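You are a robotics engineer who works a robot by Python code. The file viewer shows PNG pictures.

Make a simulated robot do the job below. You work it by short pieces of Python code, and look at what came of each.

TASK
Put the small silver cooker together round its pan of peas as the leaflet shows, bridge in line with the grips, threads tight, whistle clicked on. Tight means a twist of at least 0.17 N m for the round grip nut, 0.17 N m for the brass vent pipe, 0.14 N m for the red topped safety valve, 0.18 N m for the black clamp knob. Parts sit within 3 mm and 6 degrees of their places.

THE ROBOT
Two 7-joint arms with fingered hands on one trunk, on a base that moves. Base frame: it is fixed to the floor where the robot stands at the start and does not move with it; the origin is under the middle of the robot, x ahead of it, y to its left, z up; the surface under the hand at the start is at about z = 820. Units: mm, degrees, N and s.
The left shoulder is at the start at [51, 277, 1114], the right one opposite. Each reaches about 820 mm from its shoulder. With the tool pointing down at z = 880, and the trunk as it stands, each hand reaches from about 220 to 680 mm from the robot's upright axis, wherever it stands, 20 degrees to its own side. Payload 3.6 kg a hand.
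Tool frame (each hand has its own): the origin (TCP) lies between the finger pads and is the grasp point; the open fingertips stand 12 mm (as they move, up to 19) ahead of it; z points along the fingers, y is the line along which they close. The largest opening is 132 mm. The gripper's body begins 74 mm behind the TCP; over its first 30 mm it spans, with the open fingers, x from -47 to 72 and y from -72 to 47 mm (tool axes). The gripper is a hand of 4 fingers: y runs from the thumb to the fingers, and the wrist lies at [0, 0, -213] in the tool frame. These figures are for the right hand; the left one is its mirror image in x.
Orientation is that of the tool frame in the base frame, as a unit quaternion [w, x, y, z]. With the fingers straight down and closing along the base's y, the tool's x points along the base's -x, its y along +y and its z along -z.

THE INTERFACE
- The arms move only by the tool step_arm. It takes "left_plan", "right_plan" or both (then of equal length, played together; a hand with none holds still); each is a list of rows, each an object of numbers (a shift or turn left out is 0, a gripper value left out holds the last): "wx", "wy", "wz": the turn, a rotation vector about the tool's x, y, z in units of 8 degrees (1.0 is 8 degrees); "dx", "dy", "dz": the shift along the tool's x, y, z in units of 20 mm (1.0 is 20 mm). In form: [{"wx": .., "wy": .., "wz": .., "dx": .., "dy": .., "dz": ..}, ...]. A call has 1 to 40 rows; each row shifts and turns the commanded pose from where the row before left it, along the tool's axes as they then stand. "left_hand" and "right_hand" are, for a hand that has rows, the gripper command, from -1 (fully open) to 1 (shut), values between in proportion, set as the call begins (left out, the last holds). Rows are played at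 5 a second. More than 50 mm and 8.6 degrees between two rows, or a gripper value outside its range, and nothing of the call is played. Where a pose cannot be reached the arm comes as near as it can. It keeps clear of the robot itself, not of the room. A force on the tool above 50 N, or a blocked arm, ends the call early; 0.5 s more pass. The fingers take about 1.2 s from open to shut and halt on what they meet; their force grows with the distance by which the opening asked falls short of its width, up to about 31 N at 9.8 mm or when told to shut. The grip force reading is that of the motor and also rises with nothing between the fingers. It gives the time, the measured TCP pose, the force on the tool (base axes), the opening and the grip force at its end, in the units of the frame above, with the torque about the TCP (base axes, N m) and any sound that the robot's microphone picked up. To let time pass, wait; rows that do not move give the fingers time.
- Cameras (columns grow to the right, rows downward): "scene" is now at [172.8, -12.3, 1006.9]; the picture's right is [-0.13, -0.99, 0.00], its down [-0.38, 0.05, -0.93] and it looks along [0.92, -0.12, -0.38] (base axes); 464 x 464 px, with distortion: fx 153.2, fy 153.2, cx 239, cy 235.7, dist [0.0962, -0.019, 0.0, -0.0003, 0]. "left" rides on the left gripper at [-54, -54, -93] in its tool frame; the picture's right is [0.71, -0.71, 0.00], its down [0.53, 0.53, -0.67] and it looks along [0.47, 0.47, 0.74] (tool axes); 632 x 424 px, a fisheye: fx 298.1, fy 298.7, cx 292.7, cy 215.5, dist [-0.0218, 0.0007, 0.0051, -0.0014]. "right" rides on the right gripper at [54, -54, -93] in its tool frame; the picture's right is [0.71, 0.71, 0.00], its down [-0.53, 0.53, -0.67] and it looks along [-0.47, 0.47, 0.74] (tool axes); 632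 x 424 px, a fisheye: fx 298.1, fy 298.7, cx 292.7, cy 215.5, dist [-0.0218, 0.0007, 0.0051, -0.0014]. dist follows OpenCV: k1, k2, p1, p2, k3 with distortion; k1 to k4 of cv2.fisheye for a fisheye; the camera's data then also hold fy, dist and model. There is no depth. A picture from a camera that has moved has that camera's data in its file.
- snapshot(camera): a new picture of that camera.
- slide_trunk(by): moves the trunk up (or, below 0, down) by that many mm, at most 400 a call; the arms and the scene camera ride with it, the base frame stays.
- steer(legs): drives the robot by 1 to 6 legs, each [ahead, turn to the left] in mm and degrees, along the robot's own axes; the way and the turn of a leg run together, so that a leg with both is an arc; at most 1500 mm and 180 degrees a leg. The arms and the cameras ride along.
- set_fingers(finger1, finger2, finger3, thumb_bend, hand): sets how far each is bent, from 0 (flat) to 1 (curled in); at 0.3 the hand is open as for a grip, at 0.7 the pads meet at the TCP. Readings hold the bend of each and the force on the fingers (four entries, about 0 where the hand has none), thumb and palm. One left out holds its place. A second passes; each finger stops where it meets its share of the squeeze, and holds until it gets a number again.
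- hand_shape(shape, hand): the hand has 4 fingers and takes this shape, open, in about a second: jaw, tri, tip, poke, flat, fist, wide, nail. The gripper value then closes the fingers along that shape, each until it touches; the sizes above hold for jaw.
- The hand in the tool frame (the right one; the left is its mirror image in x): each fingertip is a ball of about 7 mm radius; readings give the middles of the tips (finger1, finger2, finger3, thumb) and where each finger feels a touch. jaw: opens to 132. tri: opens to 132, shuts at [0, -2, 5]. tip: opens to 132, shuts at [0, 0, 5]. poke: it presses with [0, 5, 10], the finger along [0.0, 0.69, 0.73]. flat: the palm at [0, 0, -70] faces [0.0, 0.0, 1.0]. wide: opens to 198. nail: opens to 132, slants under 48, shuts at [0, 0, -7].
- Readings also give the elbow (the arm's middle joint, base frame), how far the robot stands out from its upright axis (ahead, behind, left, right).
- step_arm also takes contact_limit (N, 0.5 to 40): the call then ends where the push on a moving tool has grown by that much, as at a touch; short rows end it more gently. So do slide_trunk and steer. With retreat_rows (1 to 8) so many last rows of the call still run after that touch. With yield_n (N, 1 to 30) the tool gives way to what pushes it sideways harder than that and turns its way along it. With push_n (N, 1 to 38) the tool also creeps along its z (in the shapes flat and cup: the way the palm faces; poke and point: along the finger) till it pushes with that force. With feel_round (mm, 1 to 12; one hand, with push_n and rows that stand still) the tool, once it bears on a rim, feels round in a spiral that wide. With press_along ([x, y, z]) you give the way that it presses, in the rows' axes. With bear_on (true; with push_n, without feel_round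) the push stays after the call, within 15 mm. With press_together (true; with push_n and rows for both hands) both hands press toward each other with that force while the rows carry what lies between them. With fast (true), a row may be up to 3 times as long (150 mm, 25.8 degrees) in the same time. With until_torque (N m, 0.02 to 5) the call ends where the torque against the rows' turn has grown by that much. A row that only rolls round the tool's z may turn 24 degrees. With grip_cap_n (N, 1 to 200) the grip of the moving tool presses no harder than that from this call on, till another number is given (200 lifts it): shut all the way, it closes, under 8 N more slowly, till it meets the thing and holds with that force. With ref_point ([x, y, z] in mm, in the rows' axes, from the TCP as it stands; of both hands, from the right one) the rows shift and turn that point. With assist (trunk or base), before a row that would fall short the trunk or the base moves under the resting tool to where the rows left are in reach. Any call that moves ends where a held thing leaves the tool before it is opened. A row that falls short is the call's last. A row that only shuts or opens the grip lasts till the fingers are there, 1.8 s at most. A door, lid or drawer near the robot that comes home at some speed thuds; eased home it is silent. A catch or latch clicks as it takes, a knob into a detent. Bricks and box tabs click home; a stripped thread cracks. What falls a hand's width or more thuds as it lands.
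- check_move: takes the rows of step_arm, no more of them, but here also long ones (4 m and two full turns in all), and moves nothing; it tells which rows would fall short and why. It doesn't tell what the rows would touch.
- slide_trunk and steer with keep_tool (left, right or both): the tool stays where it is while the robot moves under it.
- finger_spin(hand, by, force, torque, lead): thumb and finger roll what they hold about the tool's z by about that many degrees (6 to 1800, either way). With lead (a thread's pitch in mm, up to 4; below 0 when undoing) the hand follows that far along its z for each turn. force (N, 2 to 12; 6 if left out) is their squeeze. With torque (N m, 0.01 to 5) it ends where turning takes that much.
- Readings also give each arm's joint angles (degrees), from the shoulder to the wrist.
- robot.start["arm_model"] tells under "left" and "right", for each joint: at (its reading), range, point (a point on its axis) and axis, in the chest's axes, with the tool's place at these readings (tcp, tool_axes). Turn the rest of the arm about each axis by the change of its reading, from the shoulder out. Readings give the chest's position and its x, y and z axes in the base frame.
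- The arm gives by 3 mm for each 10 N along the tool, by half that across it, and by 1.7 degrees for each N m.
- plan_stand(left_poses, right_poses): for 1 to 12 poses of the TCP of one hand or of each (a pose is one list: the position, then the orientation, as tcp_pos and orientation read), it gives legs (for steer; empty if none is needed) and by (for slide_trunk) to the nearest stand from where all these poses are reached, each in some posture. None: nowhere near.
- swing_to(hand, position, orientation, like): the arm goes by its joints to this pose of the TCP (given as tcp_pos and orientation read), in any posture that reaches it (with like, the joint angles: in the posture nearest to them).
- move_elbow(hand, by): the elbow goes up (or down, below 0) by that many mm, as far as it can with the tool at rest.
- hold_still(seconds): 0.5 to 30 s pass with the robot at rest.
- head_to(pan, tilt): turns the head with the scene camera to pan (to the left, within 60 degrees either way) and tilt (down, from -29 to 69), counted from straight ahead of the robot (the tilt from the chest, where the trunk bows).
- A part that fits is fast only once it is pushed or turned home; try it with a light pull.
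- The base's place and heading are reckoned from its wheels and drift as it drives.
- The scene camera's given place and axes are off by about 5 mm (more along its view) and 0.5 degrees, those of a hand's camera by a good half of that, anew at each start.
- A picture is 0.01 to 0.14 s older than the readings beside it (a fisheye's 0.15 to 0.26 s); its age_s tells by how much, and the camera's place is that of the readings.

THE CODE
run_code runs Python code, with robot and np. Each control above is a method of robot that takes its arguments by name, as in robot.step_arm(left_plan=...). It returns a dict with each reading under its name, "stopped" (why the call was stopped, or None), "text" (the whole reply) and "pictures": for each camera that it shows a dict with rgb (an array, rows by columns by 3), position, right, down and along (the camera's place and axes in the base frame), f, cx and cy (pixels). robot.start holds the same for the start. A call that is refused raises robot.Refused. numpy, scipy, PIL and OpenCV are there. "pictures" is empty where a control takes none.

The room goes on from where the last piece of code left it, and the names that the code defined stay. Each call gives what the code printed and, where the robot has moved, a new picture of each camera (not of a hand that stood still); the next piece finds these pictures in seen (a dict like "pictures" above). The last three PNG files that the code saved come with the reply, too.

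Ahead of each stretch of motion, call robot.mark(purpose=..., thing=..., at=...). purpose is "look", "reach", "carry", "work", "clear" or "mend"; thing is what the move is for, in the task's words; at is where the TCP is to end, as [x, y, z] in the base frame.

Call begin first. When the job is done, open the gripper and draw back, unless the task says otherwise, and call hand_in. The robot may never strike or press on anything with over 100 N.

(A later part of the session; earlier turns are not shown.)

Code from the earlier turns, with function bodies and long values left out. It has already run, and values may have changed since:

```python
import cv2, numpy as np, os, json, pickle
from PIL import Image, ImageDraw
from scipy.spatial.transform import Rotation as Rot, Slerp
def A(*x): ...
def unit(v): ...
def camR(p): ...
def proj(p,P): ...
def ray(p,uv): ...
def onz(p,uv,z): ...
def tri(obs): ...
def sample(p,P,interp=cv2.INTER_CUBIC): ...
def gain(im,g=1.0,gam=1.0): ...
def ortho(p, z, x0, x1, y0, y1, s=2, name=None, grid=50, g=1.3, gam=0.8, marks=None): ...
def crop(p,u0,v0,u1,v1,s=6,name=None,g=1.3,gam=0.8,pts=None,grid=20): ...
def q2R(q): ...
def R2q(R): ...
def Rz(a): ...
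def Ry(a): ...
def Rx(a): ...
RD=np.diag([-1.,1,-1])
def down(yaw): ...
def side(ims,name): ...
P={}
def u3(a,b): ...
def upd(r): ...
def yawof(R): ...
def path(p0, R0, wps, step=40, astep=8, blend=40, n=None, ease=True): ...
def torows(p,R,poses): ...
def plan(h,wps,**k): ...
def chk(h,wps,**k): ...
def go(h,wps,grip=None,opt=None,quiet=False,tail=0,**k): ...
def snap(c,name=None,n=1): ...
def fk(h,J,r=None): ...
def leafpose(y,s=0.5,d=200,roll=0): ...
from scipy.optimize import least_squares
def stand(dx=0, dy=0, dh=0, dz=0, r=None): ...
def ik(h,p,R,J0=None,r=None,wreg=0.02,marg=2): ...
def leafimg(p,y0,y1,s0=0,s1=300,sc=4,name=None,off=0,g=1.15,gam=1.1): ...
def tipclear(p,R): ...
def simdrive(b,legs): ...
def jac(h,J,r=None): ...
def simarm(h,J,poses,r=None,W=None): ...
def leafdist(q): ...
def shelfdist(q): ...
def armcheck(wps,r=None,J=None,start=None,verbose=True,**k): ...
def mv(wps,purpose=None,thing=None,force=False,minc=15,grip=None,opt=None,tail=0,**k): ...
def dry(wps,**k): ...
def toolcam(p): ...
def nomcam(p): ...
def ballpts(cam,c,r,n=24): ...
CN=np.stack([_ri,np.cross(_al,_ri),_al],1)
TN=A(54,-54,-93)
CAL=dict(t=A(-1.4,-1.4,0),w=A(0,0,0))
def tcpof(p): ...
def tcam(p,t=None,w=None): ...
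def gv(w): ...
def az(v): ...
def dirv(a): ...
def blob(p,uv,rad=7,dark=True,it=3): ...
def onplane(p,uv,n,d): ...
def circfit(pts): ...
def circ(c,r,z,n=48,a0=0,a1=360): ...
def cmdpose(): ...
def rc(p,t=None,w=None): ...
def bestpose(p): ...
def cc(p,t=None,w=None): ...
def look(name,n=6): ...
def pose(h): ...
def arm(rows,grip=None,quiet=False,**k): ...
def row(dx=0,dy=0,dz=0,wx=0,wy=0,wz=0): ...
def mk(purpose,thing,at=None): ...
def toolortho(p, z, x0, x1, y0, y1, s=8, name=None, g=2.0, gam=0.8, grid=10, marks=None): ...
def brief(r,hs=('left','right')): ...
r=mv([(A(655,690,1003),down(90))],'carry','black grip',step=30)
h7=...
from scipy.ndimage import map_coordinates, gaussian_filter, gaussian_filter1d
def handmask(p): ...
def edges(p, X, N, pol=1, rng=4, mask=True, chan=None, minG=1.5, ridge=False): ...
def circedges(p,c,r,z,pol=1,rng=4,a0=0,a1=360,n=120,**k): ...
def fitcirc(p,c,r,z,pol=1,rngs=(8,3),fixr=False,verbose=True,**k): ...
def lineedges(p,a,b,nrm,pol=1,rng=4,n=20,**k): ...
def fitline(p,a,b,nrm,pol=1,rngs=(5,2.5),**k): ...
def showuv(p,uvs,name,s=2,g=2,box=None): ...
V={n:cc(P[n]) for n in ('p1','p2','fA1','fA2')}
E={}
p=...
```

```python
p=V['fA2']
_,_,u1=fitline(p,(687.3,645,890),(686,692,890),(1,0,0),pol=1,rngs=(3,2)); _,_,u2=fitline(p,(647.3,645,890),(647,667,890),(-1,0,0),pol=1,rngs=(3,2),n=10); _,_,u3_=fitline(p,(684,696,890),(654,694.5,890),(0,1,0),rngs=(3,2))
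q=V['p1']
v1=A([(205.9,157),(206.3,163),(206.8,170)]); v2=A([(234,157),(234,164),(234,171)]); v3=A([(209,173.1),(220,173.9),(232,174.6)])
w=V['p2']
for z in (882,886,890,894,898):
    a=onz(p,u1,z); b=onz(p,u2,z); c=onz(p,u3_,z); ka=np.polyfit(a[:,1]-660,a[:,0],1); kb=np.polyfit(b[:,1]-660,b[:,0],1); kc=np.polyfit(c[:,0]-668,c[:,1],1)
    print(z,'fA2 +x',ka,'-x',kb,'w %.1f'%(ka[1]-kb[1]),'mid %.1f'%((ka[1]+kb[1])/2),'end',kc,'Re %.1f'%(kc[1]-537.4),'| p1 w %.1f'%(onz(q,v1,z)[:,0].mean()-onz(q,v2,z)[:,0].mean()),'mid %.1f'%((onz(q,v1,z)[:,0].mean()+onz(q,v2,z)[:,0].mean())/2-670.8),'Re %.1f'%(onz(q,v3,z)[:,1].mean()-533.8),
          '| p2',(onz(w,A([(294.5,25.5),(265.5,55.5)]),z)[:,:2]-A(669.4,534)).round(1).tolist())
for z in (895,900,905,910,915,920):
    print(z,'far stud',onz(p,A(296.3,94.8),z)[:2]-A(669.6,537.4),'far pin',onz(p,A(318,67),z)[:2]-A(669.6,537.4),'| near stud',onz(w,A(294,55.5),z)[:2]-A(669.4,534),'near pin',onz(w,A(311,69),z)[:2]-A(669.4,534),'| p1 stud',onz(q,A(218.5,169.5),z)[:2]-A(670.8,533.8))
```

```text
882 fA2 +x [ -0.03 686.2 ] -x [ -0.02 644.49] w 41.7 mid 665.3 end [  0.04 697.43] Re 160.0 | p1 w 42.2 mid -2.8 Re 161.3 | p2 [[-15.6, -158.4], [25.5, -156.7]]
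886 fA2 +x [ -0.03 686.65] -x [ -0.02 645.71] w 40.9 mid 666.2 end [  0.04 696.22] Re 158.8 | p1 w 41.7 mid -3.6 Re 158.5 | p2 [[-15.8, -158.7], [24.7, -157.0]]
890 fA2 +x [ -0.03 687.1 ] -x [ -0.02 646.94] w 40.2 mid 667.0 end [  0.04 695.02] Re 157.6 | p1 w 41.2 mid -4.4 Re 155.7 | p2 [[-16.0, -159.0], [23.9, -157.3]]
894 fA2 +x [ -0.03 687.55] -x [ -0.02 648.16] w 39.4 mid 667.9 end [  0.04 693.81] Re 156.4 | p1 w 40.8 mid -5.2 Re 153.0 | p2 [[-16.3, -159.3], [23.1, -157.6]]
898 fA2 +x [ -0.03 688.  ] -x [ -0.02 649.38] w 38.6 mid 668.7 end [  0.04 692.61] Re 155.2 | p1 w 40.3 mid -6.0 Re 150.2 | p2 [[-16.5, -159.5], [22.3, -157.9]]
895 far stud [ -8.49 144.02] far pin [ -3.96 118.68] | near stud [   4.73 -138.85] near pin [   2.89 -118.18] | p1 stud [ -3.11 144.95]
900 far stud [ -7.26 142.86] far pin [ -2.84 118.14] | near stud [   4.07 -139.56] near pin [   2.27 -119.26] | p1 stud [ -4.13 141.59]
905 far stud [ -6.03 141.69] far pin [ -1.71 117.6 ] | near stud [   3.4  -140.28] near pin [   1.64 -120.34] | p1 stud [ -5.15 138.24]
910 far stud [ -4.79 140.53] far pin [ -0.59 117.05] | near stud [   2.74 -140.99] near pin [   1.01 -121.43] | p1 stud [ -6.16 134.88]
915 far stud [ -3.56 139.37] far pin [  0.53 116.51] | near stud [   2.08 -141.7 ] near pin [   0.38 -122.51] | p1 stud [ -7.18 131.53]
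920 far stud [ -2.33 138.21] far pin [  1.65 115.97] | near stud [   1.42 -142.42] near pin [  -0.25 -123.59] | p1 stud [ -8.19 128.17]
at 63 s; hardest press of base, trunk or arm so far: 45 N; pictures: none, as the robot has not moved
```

```python
def inhand(p,uv,z): return onplane(tcam(p),A(uv),(0,0,1),z)
p=V['fA2']; us=blob(p,(307,201),14); up=blob(p,(350,170),14)
for z in (0,-1): hS,hP=inhand(p,us,z),inhand(p,up,z); print(z,hS,hP,np.linalg.norm(hS-hP))
hS,hP=inhand(p,us,-0.3),inhand(p,up,-0.3)
POT=dict(c=A(669.6,537.4,0),a=91.5)
def gripgoal(hS,hP,c,a,z):
    psi=a-az(RD@(hS-hP)); R=down(psi); t=A(c[0],c[1],0)+140*dirv(a)-R@A(hS[0],hS[1],0); t[2]=z; return t,R
t,R=gripgoal(hS,hP,POT['c'],91.5,940); print(t,yawof(R))
r=mv([(t+A(0,0,25),R),(t,R)],'carry','black grip',step=20,blend=10)
p=look('fA3'); c,r_,uv=fitcirc(p,POT['c'],104.3,925); c2,_,_=fitcirc(p,POT['c'],104.3,925,fixr=True)
pts=np.vstack([circ(c2,104.3,925,90),A(c2[0],c2[1],887)+[158*dirv(91.5)+k*dirv(1.5) for k in np.linspace(-20,20,9)]]+[A(c2[0],c2[1],887)+[k*dirv(91.5)+s*dirv(1.5) for k in np.linspace(105,158,12)] for s in (-20,20)])
crop(p,150,0,550,280,3,'a.png',g=2.2,pts=pts,grid=0)
```

```text
0 [3.49 1.83 0.  ] [25.84  2.17  0.  ] 22.347981594541007
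-1 [ 4.03  1.21 -1.  ] [26.14  1.55 -1.  ] 22.112739683019527
[667.43 681.07 940.  ] 92.36252266086709
clear: shelf 143 leaflet arm 97 hand 102 | elbow z 1256..1284 end [ 596.  420. 1256.] J [  75.   75. -101.   57.  115.  -67. -102.] err 0.0
t 64.5 base [57.0, 209.8, 89.0] trunk -500.0
  right p [666.2, 682.1, 936.6] yaw 92.6 tilt [ 0.1 -0.1] F [-0.2, -0.4, -1.0] T [-0.02, 0.0, 0.0] w 50.4 g 21.7 tip
     ff [0.0, 20.4, 0.0, 0.1, 20.6, 0.0] tips [[82.3, 0.1, 1.4], [-0.4, 32.0, 5.0], [-76.0, 0.1, 4.6], [0.0, -28.8, 4.3]] J [  76   75 -102   58  116  -66 -102] elb z 1259.2
  >> right_touch: [-, [-0.7, 28.8, 4.4], -, [0.0, -24.9, 3.9]]
  look fA3 tcp [665.4 682.3 936.9] yaw 92.6 tilt [ 0.1 -0.1]
  circle [671.25 539.81] r 101.73 z 925 n 36 inl 35 med 0.09
  circle [673.2  537.03] r 104.30 z 925 n 35 inl 27 med 0.48
at 64 s; hardest press of base, trunk or arm so far: 45 N; pictures: scene, right, a.png
```

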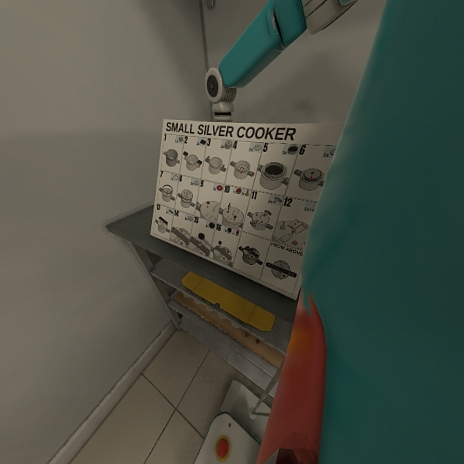

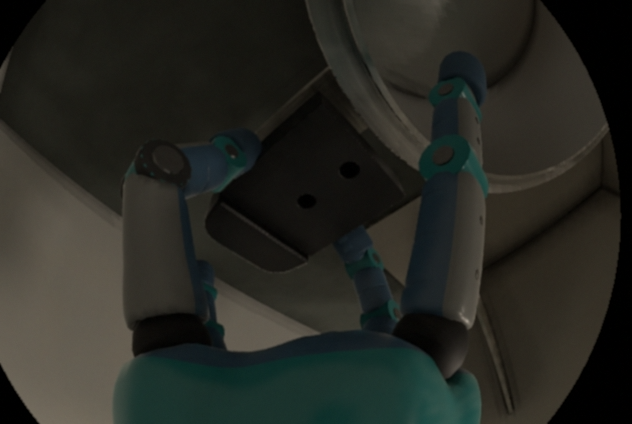

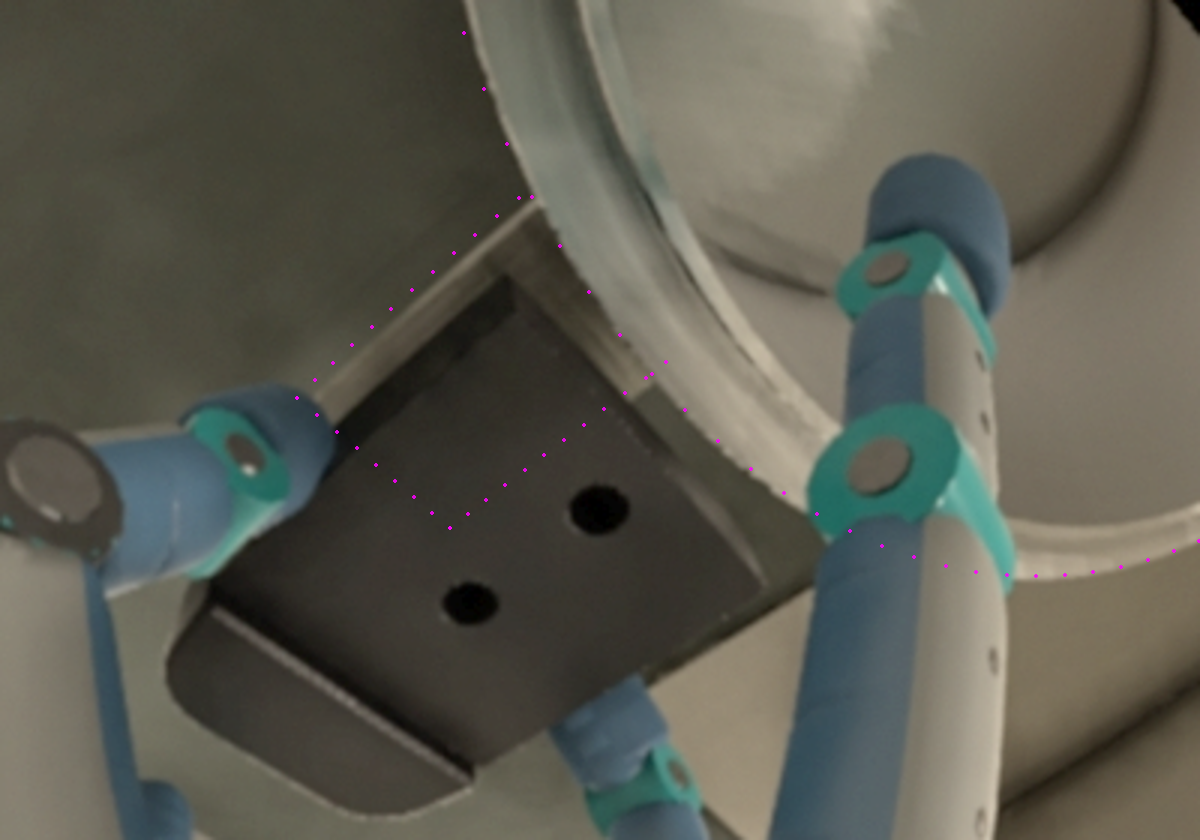

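```python
V['fA3']=cc(P['fA3']); p=V['fA3']
E['fA3']=fitcirc(p,(671.2,539.8),101.7,925)[2]
_,_,w1=fitline(p,(689,645,887),(688,690,887),(1,0,0),pol=1,rngs=(5,2),mask=False); _,_,w2=fitline(p,(648.5,650,887),(648.5,656,887),(-1,0,0),pol=1,rngs=(5,2),n=5,mask=False)
showuv(p,[w1,w2,E['fA3']],'a.png',s=5,box=(240,30,420,190),g=2.4)
def pert(p,d,t=None,w=None):
    q=cc(p,t,w); Q=Rot.from_rotvec(np.radians(d[3:6])).as_matrix(); q['position']=q['tp']+d[:3]+Q@(q['position']-q['tp']); C=Q@camR(q); q['right'],q['down'],q['along']=C.T; return q
# cache best poses for speed
for n in V: V[n]['bp']=bestpose(V[n]['raw'])
def camx(p,d,t,w):
    tp,R=p['bp']; R=Rot.from_rotvec(np.radians(d[3:6])).as_matrix()@R; q=dict(p); q['position']=tp+d[:3]+R@(TN+t); C=R@Rot.from_rotvec(np.radians(w)).as_matrix()@CN; q['right'],q['down'],q['along']=C.T; return q
BR={'p1':dict(l=np.vstack([v1,v2]),e=v3),'fA2':dict(l=np.vstack([u1,u2]),e=u3_),'fA3':dict(l=np.vstack([w1[2:-3],w2])),'p2':dict(l=A([(294.5,25.5),(310,39.5),(330,58.5),(265.5,55.5),(277,64.5),(312,96.5)]),e=A([(294.5,25.5),(265.5,55.5)]))}
PT={'fA2':[(A(296.3,94.8),'s',1),(A(318,67),'p',1)],'p2':[(A(294,55.5),'s',-1),(A(311,69),'p',-1)],'p1':[(A(218.5,169.5),'s',1)]}
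names=list(V); stand_of={'p1':0,'p2':0,'fA1':1,'fA2':1,'fA3':1}
def res(x,full=False):
    Rf,zf,zb,wb,Re,Rs,zs,zp=x[:8]; t=x[8:11]; w=x[11:14]; out=[(t-A(0,-2.7,-2))/1.0,w/.25]
    for i,n in enumerate(names):
        k=stand_of[n]; c=A(x[14+3*k],x[15+3*k],0); a=x[16+3*k]; d=x[20+6*i:26+6*i]; q=camx(V[n],d,t,w); sc=298/(q['position'][2]-900)
        out+=[d[:3]/(1.0 if n!='fA1' else 2.5),d[3:]/.12]
        X=onz(q,E[n],zf); out.append((np.hypot(*(X-c)[:,:2].T)-Rf)*sc/1.0)
        b=BR.get(n,{})
        if 'l' in b: X=onz(q,b['l'],zb)-c; out.append((abs(X@dirv(a-90))-wb/2)*sc/1.0)
        if 'e' in b: X=onz(q,b['e'],zb)-c; out.append((abs(X@dirv(a))-Re)*sc/1.0)
        for uv,kd,sg in PT.get(n,[]):
            X=c+sg*(Rs if kd=='s' else Rs-22)*dirv(a); X[2]=zs if kd=='s' else zp; out.append((proj(q,X)-uv)/.7)
    return np.concatenate(out)
x0=np.r_[105,922,886,40,160,140,912,898,0,-2.7,-2,0,0,0,670,535,91.5,669,536,91.5,np.zeros(30)]
s=least_squares(res,x0,loss='soft_l1'); x=s.x; sd=np.sqrt(np.diag(np.linalg.inv(s.jac.T@s.jac)))
print('Rf zf zb wb Re Rs zs zp',x[:8],sd[:8]); print('cal',x[8:14],sd[8:14]); print('centres',x[14:20]); print(x[20:].reshape(-1,6),np.std(s.fun))
d=x[44:50]; print('true tcp now',V['fA3']['bp'][0]+d[:3],'stud',A(x[17],x[18],0)+x[5]*dirv(x[19]))
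```

```text
circle [671.25 539.81] r 101.73 z 925 n 36 inl 35 med 0.09
Rf zf zb wb Re Rs zs zp [104.21 924.85 885.71  40.89 158.23 140.07 904.42 896.52] [1.01 2.72 3.23 0.56 1.72 1.3  4.01 3.57]
cal [-0.33 -2.41 -2.1  -0.02  0.18  0.03] [0.97 0.95 1.01 0.15 0.16 0.25]
centres [669.48 533.54  91.52 669.83 537.49  91.66]
[[-0.48  0.15  0.23 -0.    0.03 -0.01]
 [ 0.48 -0.15 -0.34 -0.1  -0.01 -0.  ]
 [ 0.34 -0.94  0.92 -0.01  0.    0.  ]
 [ 0.38  0.07 -1.12  0.02  0.01 -0.01]
 [-0.45  0.07  1.36 -0.05  0.03  0.01]] 0.38245999750418724
true tcp now [664.95 682.37 938.3 ] stud [665.77 677.5    0.  ]
at 64 s; hardest press of base, trunk or arm so far: 45 N; pictures: a.png
```

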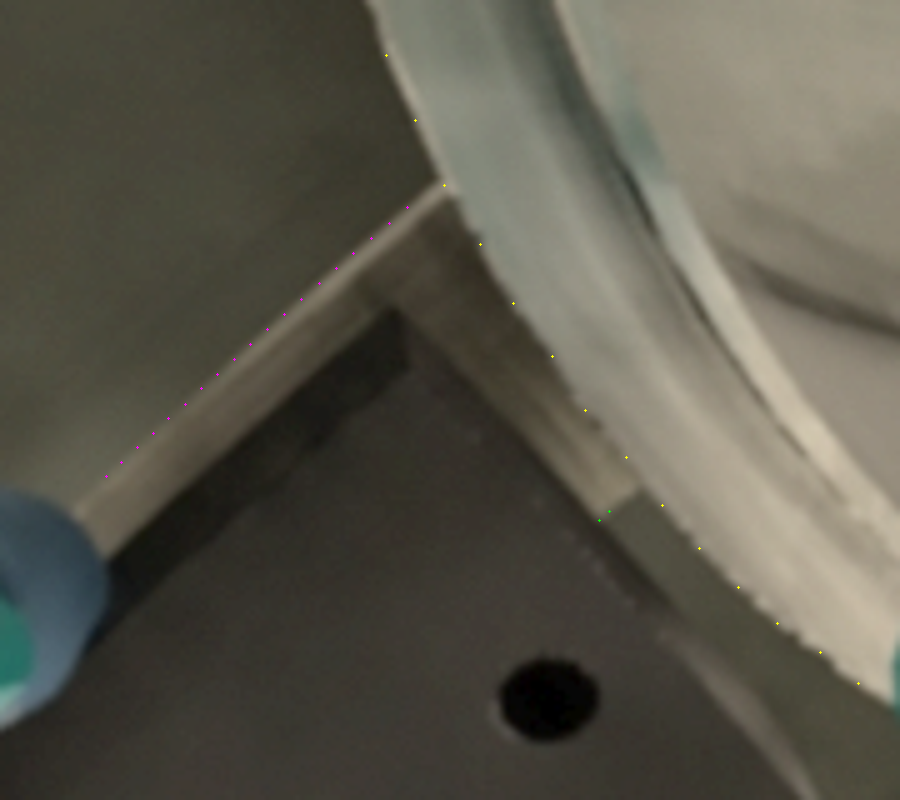

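```python
CAL['t']=x[8:11].copy(); CAL['w']=x[11:14].copy(); XPOT=x.copy()
def rel(d,dyaw=0,n=1):
    # rows for a shift d in base axes (and a turn about the vertical)
    p,R=pose('right'); return torows(p,R,[(p+A(d)*(i+1)/n,Rz(dyaw*(i+1)/n)@R) for i in range(n)])
def rels(ds):
    p,R=pose('right'); o=[]; q=p.copy()
    for d in ds: q=q+A(d); o.append((q.copy(),R))
    return torows(p,R,o)
hS=inhand(p,us,-0.3); R=V['fA3']['tR']; dlt=A(665.8,677.5,0)-(A(664.95,682.37,0)+R@A(hS[0],hS[1],0)); dlt[2]=0; print(hS,dlt)
mk('carry','black grip',[667.5,681.3,900])
r=arm(rels([dlt+A(0,0,-3)]+[(0,0,-3)]*8),contact_limit=2.5)
p=look('fA4'); crop(p,200,20,480,300,4,'a.png',g=2.4,grid=0)
```

```text
[ 3.61  1.91 -0.3 ] [ 2.59 -1.18  0.  ]
t 66.5 base [57.0, 209.8, 89.0] trunk -499.0
  right p [669.9, 681.3, 922.7] yaw 92.6 tilt [ 0.1 -0.2] F [-0.8, -0.2, 0.5] T [0.02, 0.05, -0.02] w 50.5 g 22.2 tip
     ff [0.1, 21.2, 0.1, 0.0, 21.6, 0.1] tips [[81.4, 0.5, 1.5], [0.0, 32.7, 4.1], [-76.0, 0.1, 4.6], [0.0, -28.8, 4.3]] J [  73   74 -102   56  116  -65 -103] elb z 1247.9
  >> right_touch: [-, [-0.2, 29.4, 3.6], -, [0.4, -24.4, 4.1]]
  >> stopped in row 8 (right hand): the force on the tool changed by as much as was asked; the commanded pose now lies on the row's line, as far along as the tool got
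  look fA4 tcp [669.1 681.4 921.9] yaw 92.6 tilt [ 0.1 -0.1]
at 67 s; hardest press of base, trunk or arm so far: 45 N; pictures: scene, right, a.png
```

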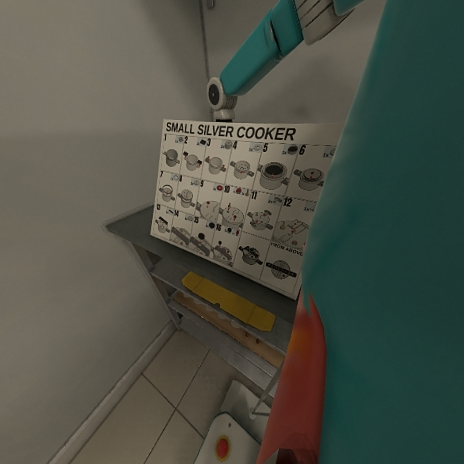

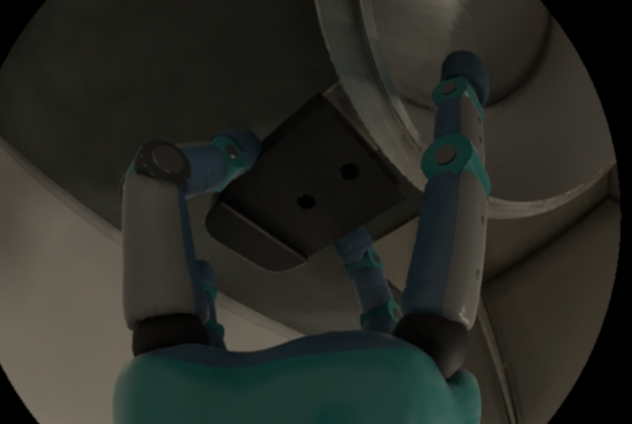

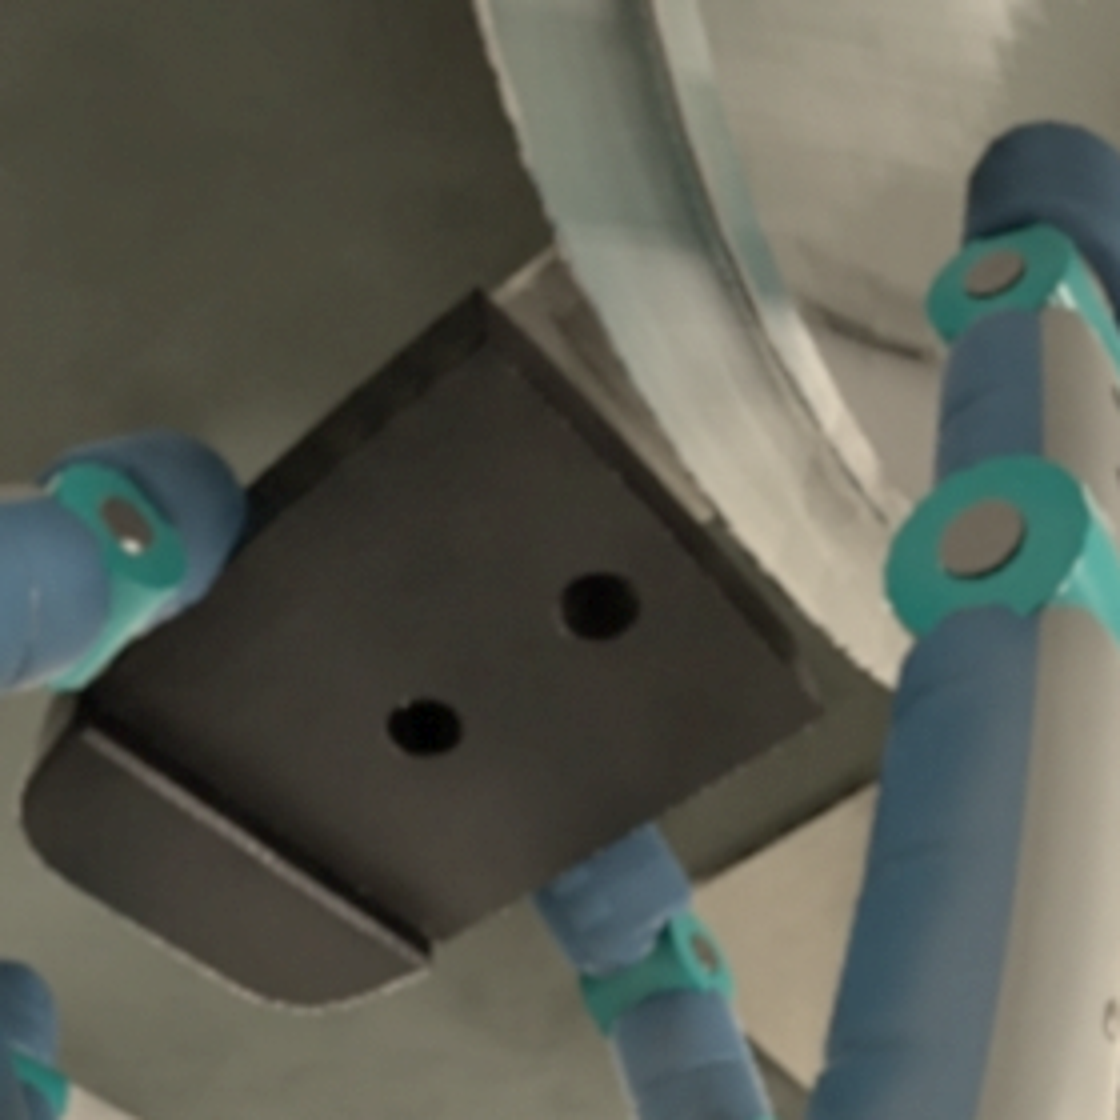

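```python
def potloc(p,c,z=924.85,R=104.2,verbose=True,**k):
    c,r_,uv=fitcirc(p,c,R,z,verbose=False,**k)
    # height from the known radius
    z2=p['position'][2]-(p['position'][2]-z)*R/r_; X=onz(p,uv,z2); cf,e=circfit(X)
    if verbose: print('  pot centre',cf.round(2),'z %.1f'%z2,'n',len(uv),'rms %.2f'%e)
    return A(cf[0],cf[1],z2)
for n in ('fA2','fA3','fA4'):
    p=cc(P[n]); c=potloc(p,(669.8,537.5)); us=blob(p,(306,201),14); up=blob(p,(350,171),14); hS,hP=inhand(p,us,-.3),inhand(p,up,-.3)
    hw=p['tp']+p['tR']@hS; print(n,'hole',hw,'stud',c+140.07*dirv(91.66),'diff',(c+140.07*dirv(91.66)-hw)[:2],hS,hP)
p=cc(P['fA4'])
for uv in [(331,85.5),(378,149.5)]: print(onz(p,A(uv),885.7+c[2]-924.85)-c, (onz(p,A(uv),885.7+c[2]-924.85)-c)@dirv(1.66))
```

```text
pot centre [669.51 537.35 104.2 ] z 926.1 n 40 rms 0.11
fA2 hole [ 653.06  684.59 1004.78] stud [665.46 677.37 926.08] diff [12.4  -7.23] [ 3.61  1.91 -0.3 ] [25.85  2.3  -0.3 ]
  pot centre [669.99 537.5  104.17] z 923.1 n 35 rms 0.16
fA3 hole [663.65 678.62 937.24] stud [665.93 677.51 923.13] diff [ 2.28 -1.11] [ 3.6   1.91 -0.3 ] [25.85  2.35 -0.3 ]
  pot centre [669.64 536.6  104.21] z 925.5 n 35 rms 0.15
fA4 hole [667.23 678.17 922.17] stud [665.58 676.61 925.52] diff [-1.65 -1.56] [ 3.19  2.03 -0.3 ] [25.43  2.95 -0.3 ]
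[ 17.8  107.11 -39.15] 20.892912003167968
[-24.19 109.63 -39.15] -21.0014743169532
at 67 s; hardest press of base, trunk or arm so far: 45 N; pictures: none, as the robot has not moved
```

```python
def seq(steps):
    # steps: (shift in base axes, turn about the vertical)
    p,R=pose('right'); o=[]; q=p.copy(); Q=R.copy()
    for s in steps:
        q=q+A(s[:3]); Q=Rz(s[3] if len(s)>3 else 0)@Q; o.append((q.copy(),Q.copy()))
    return torows(p,R,o)
r=arm(seq([(-1.4,-1.5,2,1.3),(0,0,0)]+[(0,0,-2)]*6),contact_limit=3)
p=look('fA5'); c=potloc(p,(669.8,537.5)); us=blob(p,(306,201),14); up=blob(p,(350,171),14); hS,hP=inhand(p,us,-.3),inhand(p,up,-.3)
hw=p['tp']+p['tR']@hS; print('diff',(c+140.07*dirv(91.66)-hw),hS,hP, az(p['tR']@(hS-hP)))
```

```text
t 68.1 base [57.0, 209.8, 89.0] trunk -499.0
  right p [669.8, 680.7, 922.1] yaw 93.6 tilt [ 0.2 -0.2] F [0.6, -0.3, 1.3] T [0.01, 0.0, 0.02] w 50.5 g 22.0 tip
     ff [0.0, 21.5, 0.0, 0.0, 21.8, 0.0] tips [[81.4, 0.5, 1.5], [0.0, 32.7, 4.1], [-76.0, 0.1, 4.6], [0.0, -28.8, 4.3]] J [  73   74 -101   56  116  -65 -104] elb z 1246.2
  >> right_touch: [-, [0.3, 28.7, 4.2], -, [-0.3, -24.4, 3.1]]
  >> stopped in row 5 (right hand): the force on the tool changed by as much as was asked; the commanded pose now lies on the row's line, as far along as the tool got
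  look fA5 tcp [668.8 680.9 921.1] yaw 93.6 tilt [ 0.1 -0.2]
  pot centre [669.97 537.86 104.16] z 924.6 n 36 rms 0.14
diff [-1.32  0.53  3.11] [ 3.46  1.82 -0.3 ] [25.73  2.4  -0.3 ] 92.13223044798899
at 68 s; hardest press of base, trunk or arm so far: 45 N; pictures: scene
```

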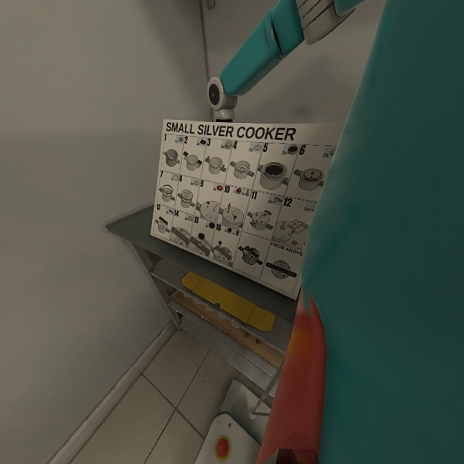

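```python
mk('work','black grip',[667.5,681.3,900])
r=arm(seq([(-1.5,0.4,1.0),(0,0,0)]),quiet=True)
r=arm([row()]*3,push_n=5,feel_round=3)
p=look('fA6'); c=potloc(p,(669.8,537.5)); crop(p,200,20,480,300,4,'a.png',g=2.4,grid=0)
```

```text
t 89.8 base [57.0, 209.8, 89.0] trunk -499.0
  right p [667.9, 681.3, 897.2] yaw 93.5 tilt [ 0.2 -0.2] F [-1.2, -0.7, 1.6] T [-0.05, -0.01, -0.02] w 50.1 g 21.9 tip
     ff [0.7, 22.3, 0.1, 0.0, 21.2, 0.1] tips [[82.4, -0.6, 0.7], [0.0, 32.7, 4.1], [-76.0, 0.1, 4.6], [-0.5, -29.1, 5.1]] J [  68   71  -96   53  113  -64 -104] elb z 1227.0
  >> left_mean force: [0.0, 0.0, -0.02]
  >> right_mean force: [-0.5, 0.42, 2.52]
  >> right_touch: [[54.4, 0.0, -31.2], [0.2, 28.4, 4.4], -, [0.1, -26.0, 6.5]]
  >> the right tool went since the first touch: [2.6, 1.9, -0.4]
  look fA6 tcp [668.  682.  896.8] yaw 93.5 tilt [ 0.  -0.2]
  pot centre [670.49 537.33 104.22] z 924.7 n 32 rms 0.13
at 90 s; hardest press of base, trunk or arm so far: 45 N; pictures: scene, right, a.png
```

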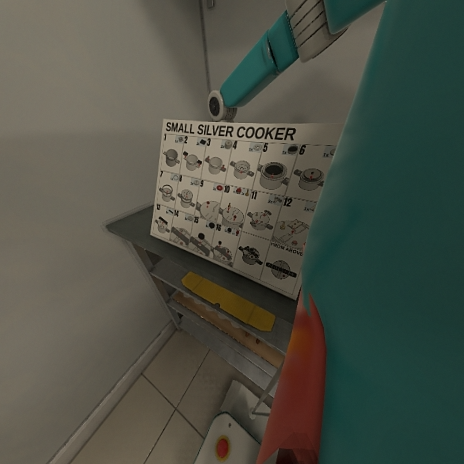

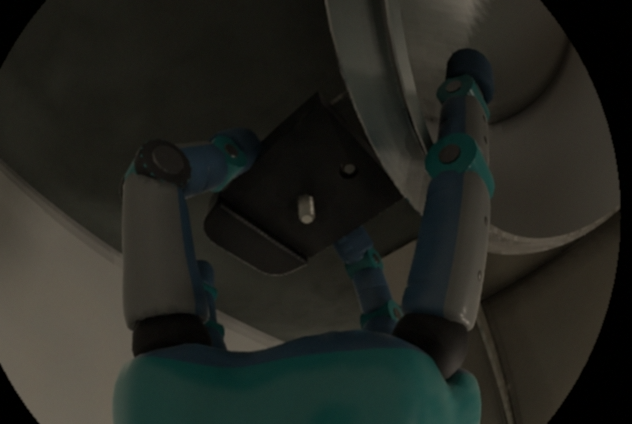

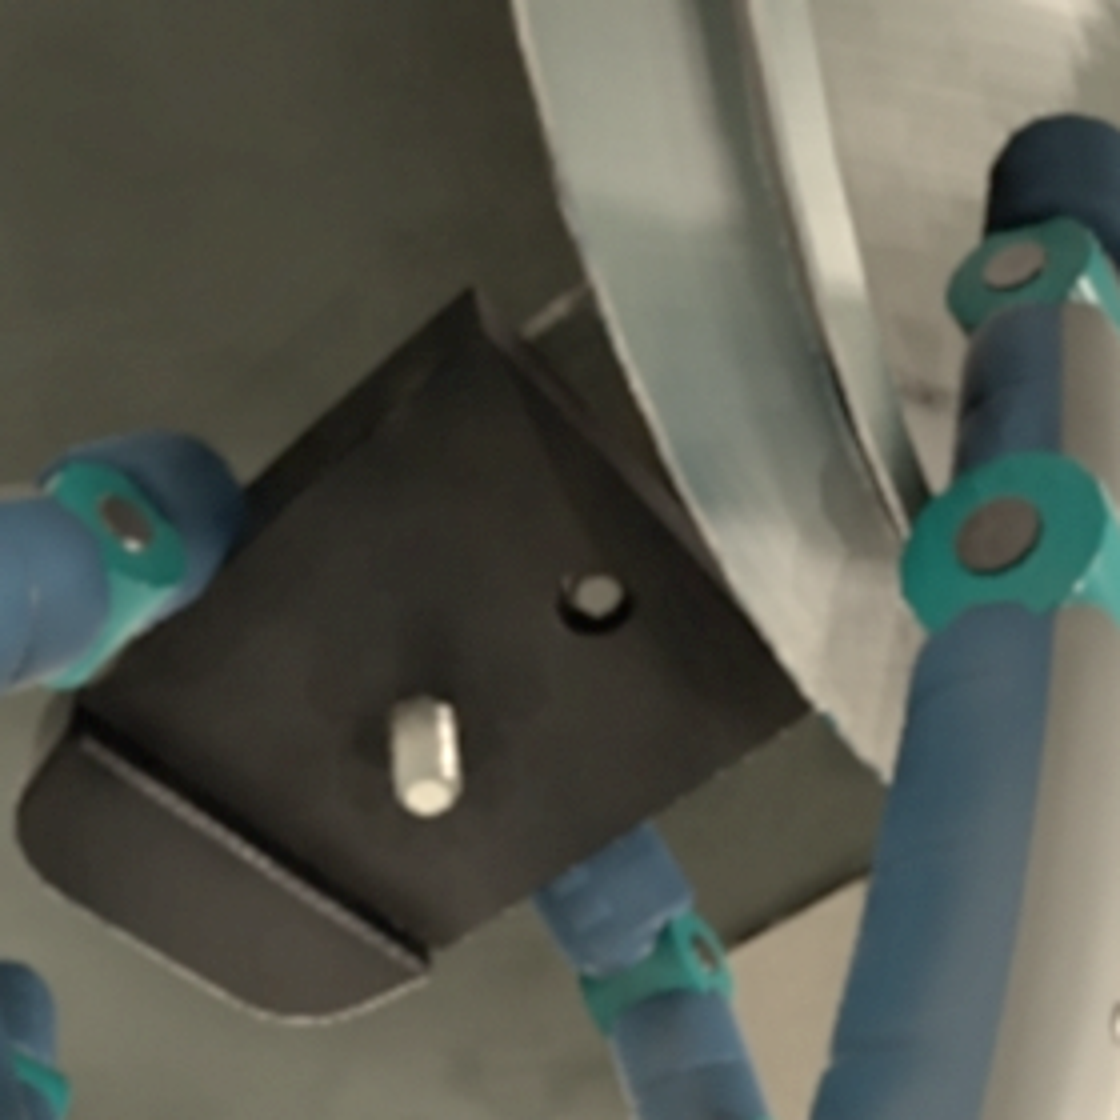

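```python
mk('clear','black grip',[668,682,1000])
r=arm([row()],grip=gv(78),quiet=True)
print(r['right_width'],r['right_finger forces'],r['right_force'])
p0,R0_=pose('right')
r=mv([(p0+A(0,0,60),None),(A(668,660,1000),down(75)),(A(660,560,1010),down(10))],'clear','black grip',blend=30)
p=look('pot3'); c=potloc(p,(669.8,537.5))
mk('reach','second black grip',[655,0,1010])
r=upd(robot.steer(legs=[[-560,0]])); brief(r,'right')
r=mv([(A(480,-40,990),down(-35)),(A(372,-60,900),down(-68))],'reach','second black grip',blend=80)
if r: p=look('gB1'); ortho(p,843,310,430,-120,0,8,'a.png',g=2.2,grid=10)
```

```text
76.7 [0.0, 0.1, 0.0, 0.0, 0.0, 0.1] [-0.2, 0.0, -0.2]
clear: shelf 109 leaflet arm 83 hand 83 | elbow z 1235..1318 end [ 637.  288. 1318.] J [  84.  103. -103.   94.  106.  -69.   -9.] err 0.0
t 94.4 base [57.0, 209.8, 89.0] trunk -499.0
  right p [659.3, 560.7, 1011.1] yaw 10.2 tilt [-0.1 -0.1] F [0.4, -0.2, -0.4] T [0.0, 0.01, 0.01] w 76.9 g 0.1 tip
     ff [0.1, 0.0, 0.1, 0.0, 0.1, 0.0] tips [[88.5, 0.1, -4.0], [-0.6, 45.2, 5.1], [-95.7, -0.2, -8.9], [0.3, -46.0, 4.6]] J [ 80 104 -98  94 106 -70  -9] elb z 1318.0
  look pot3 tcp [ 659.3  560.3 1011.2] yaw 10.2 tilt [-0.1 -0. ]
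  pot centre [667.97 538.83 104.19] z 924.6 n 78 rms 0.13
t 97.9 base [55.2, -346.9, 90.4] trunk -498.0
  right p [642.9, 20.9, 1012.2] yaw 11.9 tilt [-0.2 -0. ] F [0.3, 0.3, -0.1] T [0.01, 0.03, -0.02] w 76.9 g 0.0 tip
     ff [0.0, 0.0, 0.0, 0.1, 0.0, 0.1] tips [[88.5, 0.1, -4.0], [-0.6, 45.2, 5.1], [-95.7, -0.2, -8.9], [0.3, -46.0, 4.6]] J [ 81 104 -98  94 106 -70  -9] elb z 1316.1
clear: shelf 106 leaflet arm 246 hand 235 | elbow z 1262..1321 end [ 603. -151. 1262.] J [  73.   81. -101.  136.   69.  -61.  143.] err 0.0
t 100.6 base [55.2, -346.4, 90.4] trunk -498.0
  right p [373.8, -57.4, 900.1] yaw -67.7 tilt [0.2 0.3] F [-0.2, -0.5, -0.3] T [-0.01, 0.0, 0.03] w 76.9 g 0.0 tip
     ff [0.0, 0.1, 0.0, 0.1, 0.0, 0.0] tips [[88.5, 0.1, -4.0], [-0.6, 45.2, 5.1], [-95.7, -0.2, -8.9], [0.3, -46.0, 4.6]] J [  72   82 -100  137   69  -62  142] elb z 1258.9
  look gB1 tcp [373.4 -57.3 899.9] yaw -67.7 tilt [0.2 0.2]
at 101 s; hardest press of base, trunk or arm so far: 45 N; pictures: scene, right, left, a.png
```

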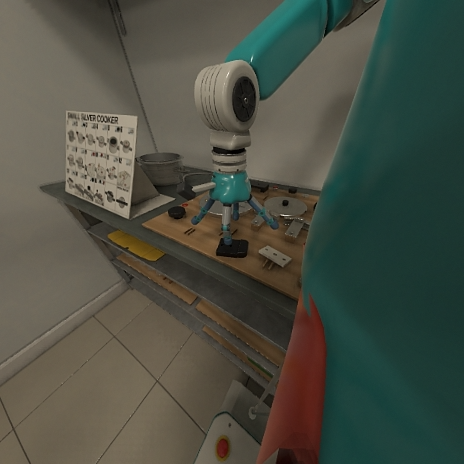

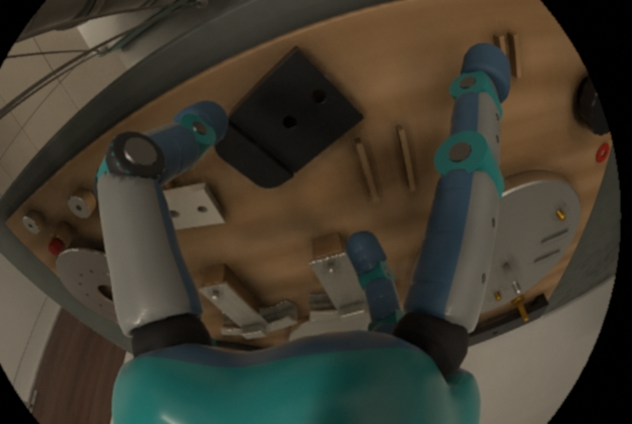

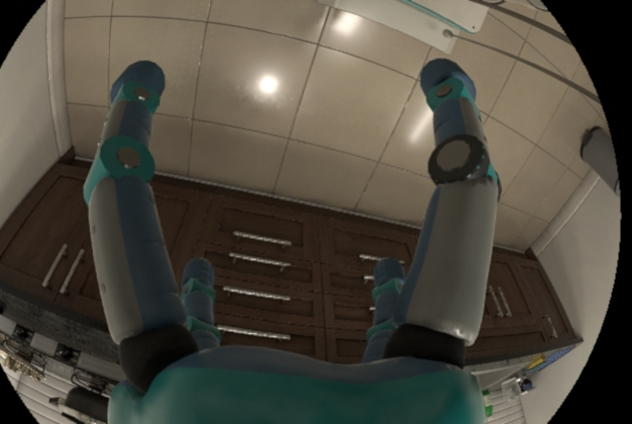

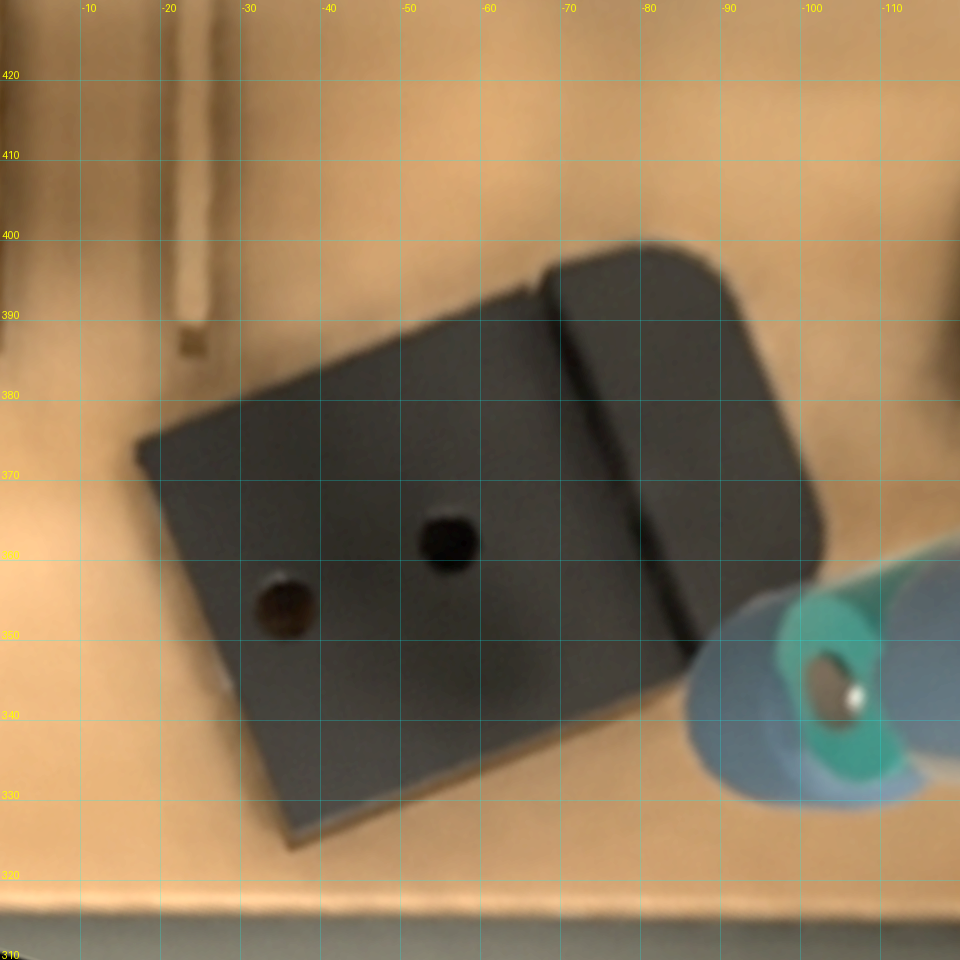

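```python
p=cc(P['gB1']); print('link corners',onz(p,A([(205,183),(226,222)]),841))
us=blob(p,(289,122),10); up=blob(p,(319,96),10); hs=onz(p,us,842); hp=onz(p,up,842); print(hs,hp,np.linalg.norm(hs-hp),az(hs-hp))
mk('reach','second black grip',[363,-59,843])
r=upd(robot.set_fingers(hand='right',finger1=0.0,finger3=0.0)); brief(r,'right'); print(r['right_bend'])
tB=hs+3.5*unit(hs-hp); psi=az(hs-hp)
r=mv([(A(tB[0],tB[1],868),down(psi)),(A(tB[0],tB[1],850),None)],step=15,blend=10)
p=look('gB2'); toolortho(p,p['tp'][2]-842,-55,45,-45,45,8,'a.png')
```

```text
link corners [[ 379.52 -123.15  841.  ]
 [ 415.01 -128.1   841.  ]]
[362.17 -56.22 842.  ] [354.19 -36.02 842.  ] 21.7197072209173 -68.44169443353074
t 101.5 base [55.2, -346.4, 90.4] trunk -498.0
  right p [374.2, -56.3, 899.4] yaw -67.7 tilt [0.  0.3] F [0.9, 0.5, -0.1] T [-0.03, -0.01, -0.02] w 94.6 g 0.1 fingers
     ff [0.0, 0.1, 0.0, 0.0, 0.0, 0.0] tips [[97.3, -0.3, -11.5], [-0.6, 45.2, 5.1], [-94.5, 0.2, -9.6], [0.3, -46.0, 4.6]] J [  72   82 -100  137   69  -62  142] elb z 1260.8
  >> left_mean force: [0.05, 0.02, -0.29]
  >> right_mean force: [-0.06, -0.01, 0.24]
[0.0, 0.47, 0.08, 0.46]
clear: shelf 172 leaflet arm 291 hand 244 | elbow z 1224..1255 end [ 593. -130. 1224.] J [  66.   74. -102.  131.   61.  -59.  148.] err 0.0
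t 102.8 base [55.2, -346.4, 90.4] trunk -498.0
  right p [361.6, -60.4, 849.6] yaw -68.6 tilt [-0.2 -0.3] F [0.1, 0.0, -0.4] T [0.03, 0.04, -0.01] w 94.9 g 0.0 fingers
     ff [0.0, 0.1, 0.1, 0.0, 0.0, 0.0] tips [[97.3, -0.3, -11.5], [-0.6, 45.2, 5.1], [-94.5, 0.2, -9.6], [0.3, -46.0, 4.6]] J [  66   74 -102  132   61  -59  148] elb z 1225.7
  look gB2 tcp [361.5 -61.2 849.4] yaw -68.6 tilt [-0.1 -0.2]
at 103 s; hardest press of base, trunk or arm so far: 45 N; pictures: scene, right, a.png
```

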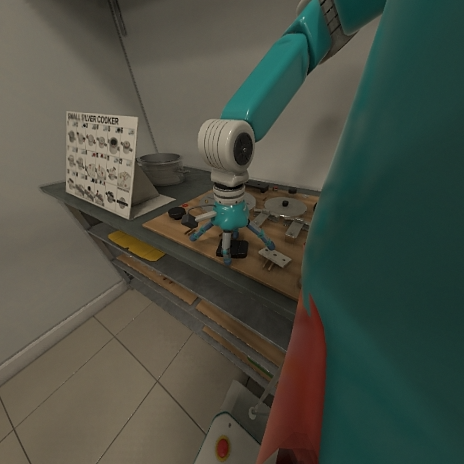

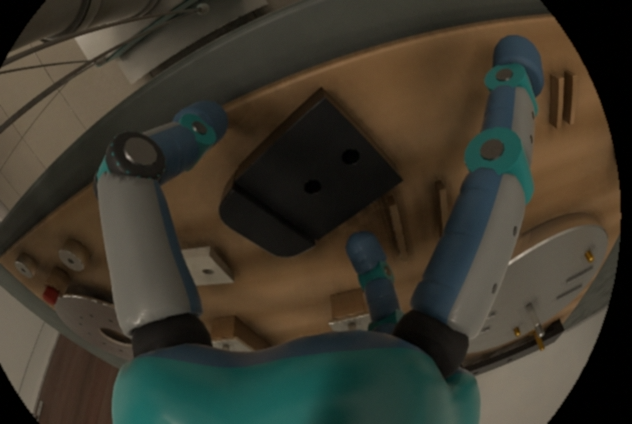

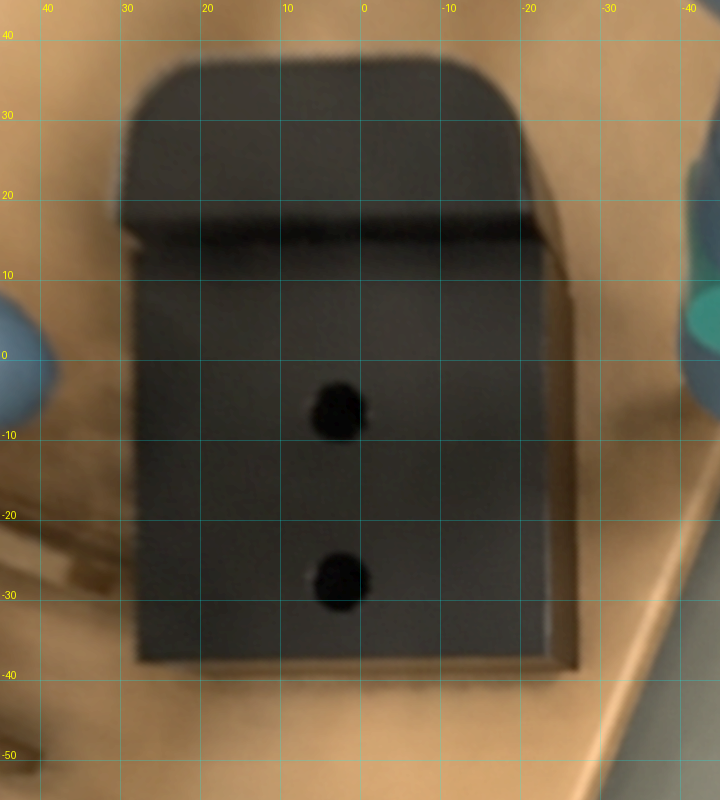

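```python
r=arm([row(dx=1.2,dy=4,dz=3),row(dz=3),row(dz=2),row(dz=2)],contact_limit=2.5)
if r['stopped']: r=arm([row(dz=-1.5)],quiet=True)
r=upd(robot.set_fingers(hand='right',finger2=0.8,thumb_bend=0.8)); brief(r,'right'); print(r['right_bend'])
p=look('gB3')
```

```text
t 104.1 base [55.2, -346.4, 90.4] trunk -500.0
  right p [365.6, -59.7, 841.4] yaw -68.4 tilt [0. 0.] F [0.0, 0.1, 3.2] T [0.05, -0.14, -0.01] w 94.9 g 1.6 fingers
     ff [0.0, 3.0, 0.0, 0.0, 0.0, 0.0] tips [[97.3, -0.3, -11.5], [0.2, 46.4, 4.2], [-94.5, 0.2, -9.6], [0.3, -46.0, 4.6]] J [  65   74 -102  130   60  -58  148] elb z 1221.5
  >> right_touch: [-, [-0.2, 47.5, 13.0], -, -]
  >> stopped in row 4 (right hand): the force on the tool changed by as much as was asked; the commanded pose now lies on the row's line, as far along as the tool got
t 106.0 base [55.2, -346.4, 90.4] trunk -500.0
  right p [363.3, -61.1, 846.2] yaw -68.5 tilt [-0.4 -0.2] F [-0.7, -0.4, 4.0] T [-0.05, 0.13, -0.01] w 87.8 g 12.3 fingers
     ff [0.1, 10.1, 0.1, 0.0, 13.9, 0.1] tips [[97.3, -0.3, -11.5], [-0.6, 38.8, 5.8], [-94.5, 0.2, -9.6], [0.6, -23.5, 9.0]] J [  65   74 -102  131   60  -58  147] elb z 1224.7
  >> left_mean force: [0.16, 0.08, 0.12]
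  >> right_mean force: [-0.39, -0.14, 1.65]
  >> right_touch: [-, [-0.3, 35.2, 5.9], -, [-0.2, -21.3, 10.1]]
[0.0, 0.5, 0.08, 0.64]
  look gB3 tcp [363.4 -60.6 845.7] yaw -68.5 tilt [-0.3 -0.2]
at 106 s; hardest press of base, trunk or arm so far: 45 N; pictures: scene, right
```

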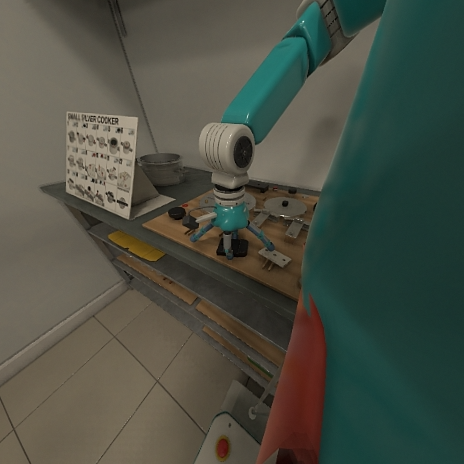

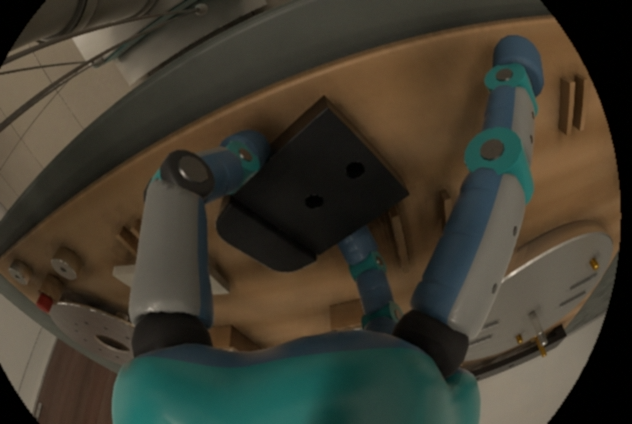

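```python
mk('carry','second black grip',[363,-60,900])
r=arm([row(dz=-6),row(dz=-12),row(dz=-20),row(dz=-12)])
p=look('gB4'); toolortho(p,3,-55,45,-40,50,8,'a.png')
def gripfit(p,us,up,corners):
    cam=tcam(p)
    us=blob(p,us,14); up=blob(p,up,14)
    # model (x toward the inner end), origin at the stud hole on the top face
    M=A([(0,0,0),(22,0,0),(31.9,-26.6,0),(31.9,26.6,0),(31.9,-26.6,14)]); U=np.vstack([us,up,A(corners)])
    f=lambda x:(proj(cam,Rot.from_rotvec(np.radians(x[3:])).apply(M)+x[:3])-U).ravel()
    s=least_squares(f,np.zeros(6)); print('in hand',s.x,'res',abs(s.fun).max().round(2)); return s.x
side([crop(P['gA5'],290,80,420,220,5,g=2.5,grid=10),crop(p,290,80,420,220,5,g=2.5,grid=10)],'b.png')
```

```text
t 107.3 base [55.2, -346.4, 90.4] trunk -500.0
  right p [364.4, -61.3, 895.7] yaw -68.6 tilt [-0.1 -0.2] F [-0.5, 0.5, 0.4] T [0.02, 0.03, 0.01] w 87.8 g 10.3 fingers
     ff [0.0, 10.6, 0.0, 0.0, 10.5, 0.0] tips [[97.3, -0.3, -11.5], [-0.4, 39.0, 7.3], [-94.5, 0.2, -9.6], [-0.3, -21.5, 9.7]] J [ 70  80 -99 137  68 -62 145] elb z 1255.0
  >> right_touch: [-, [0.0, 36.2, 7.8], -, [0.0, -18.2, 9.6]]
  look gB4 tcp [364.5 -60.6 895.4] yaw -68.5 tilt [-0.1 -0.1]
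at 107 s; hardest press of base, trunk or arm so far: 45 N; pictures: scene, right, a.png, b.png
```

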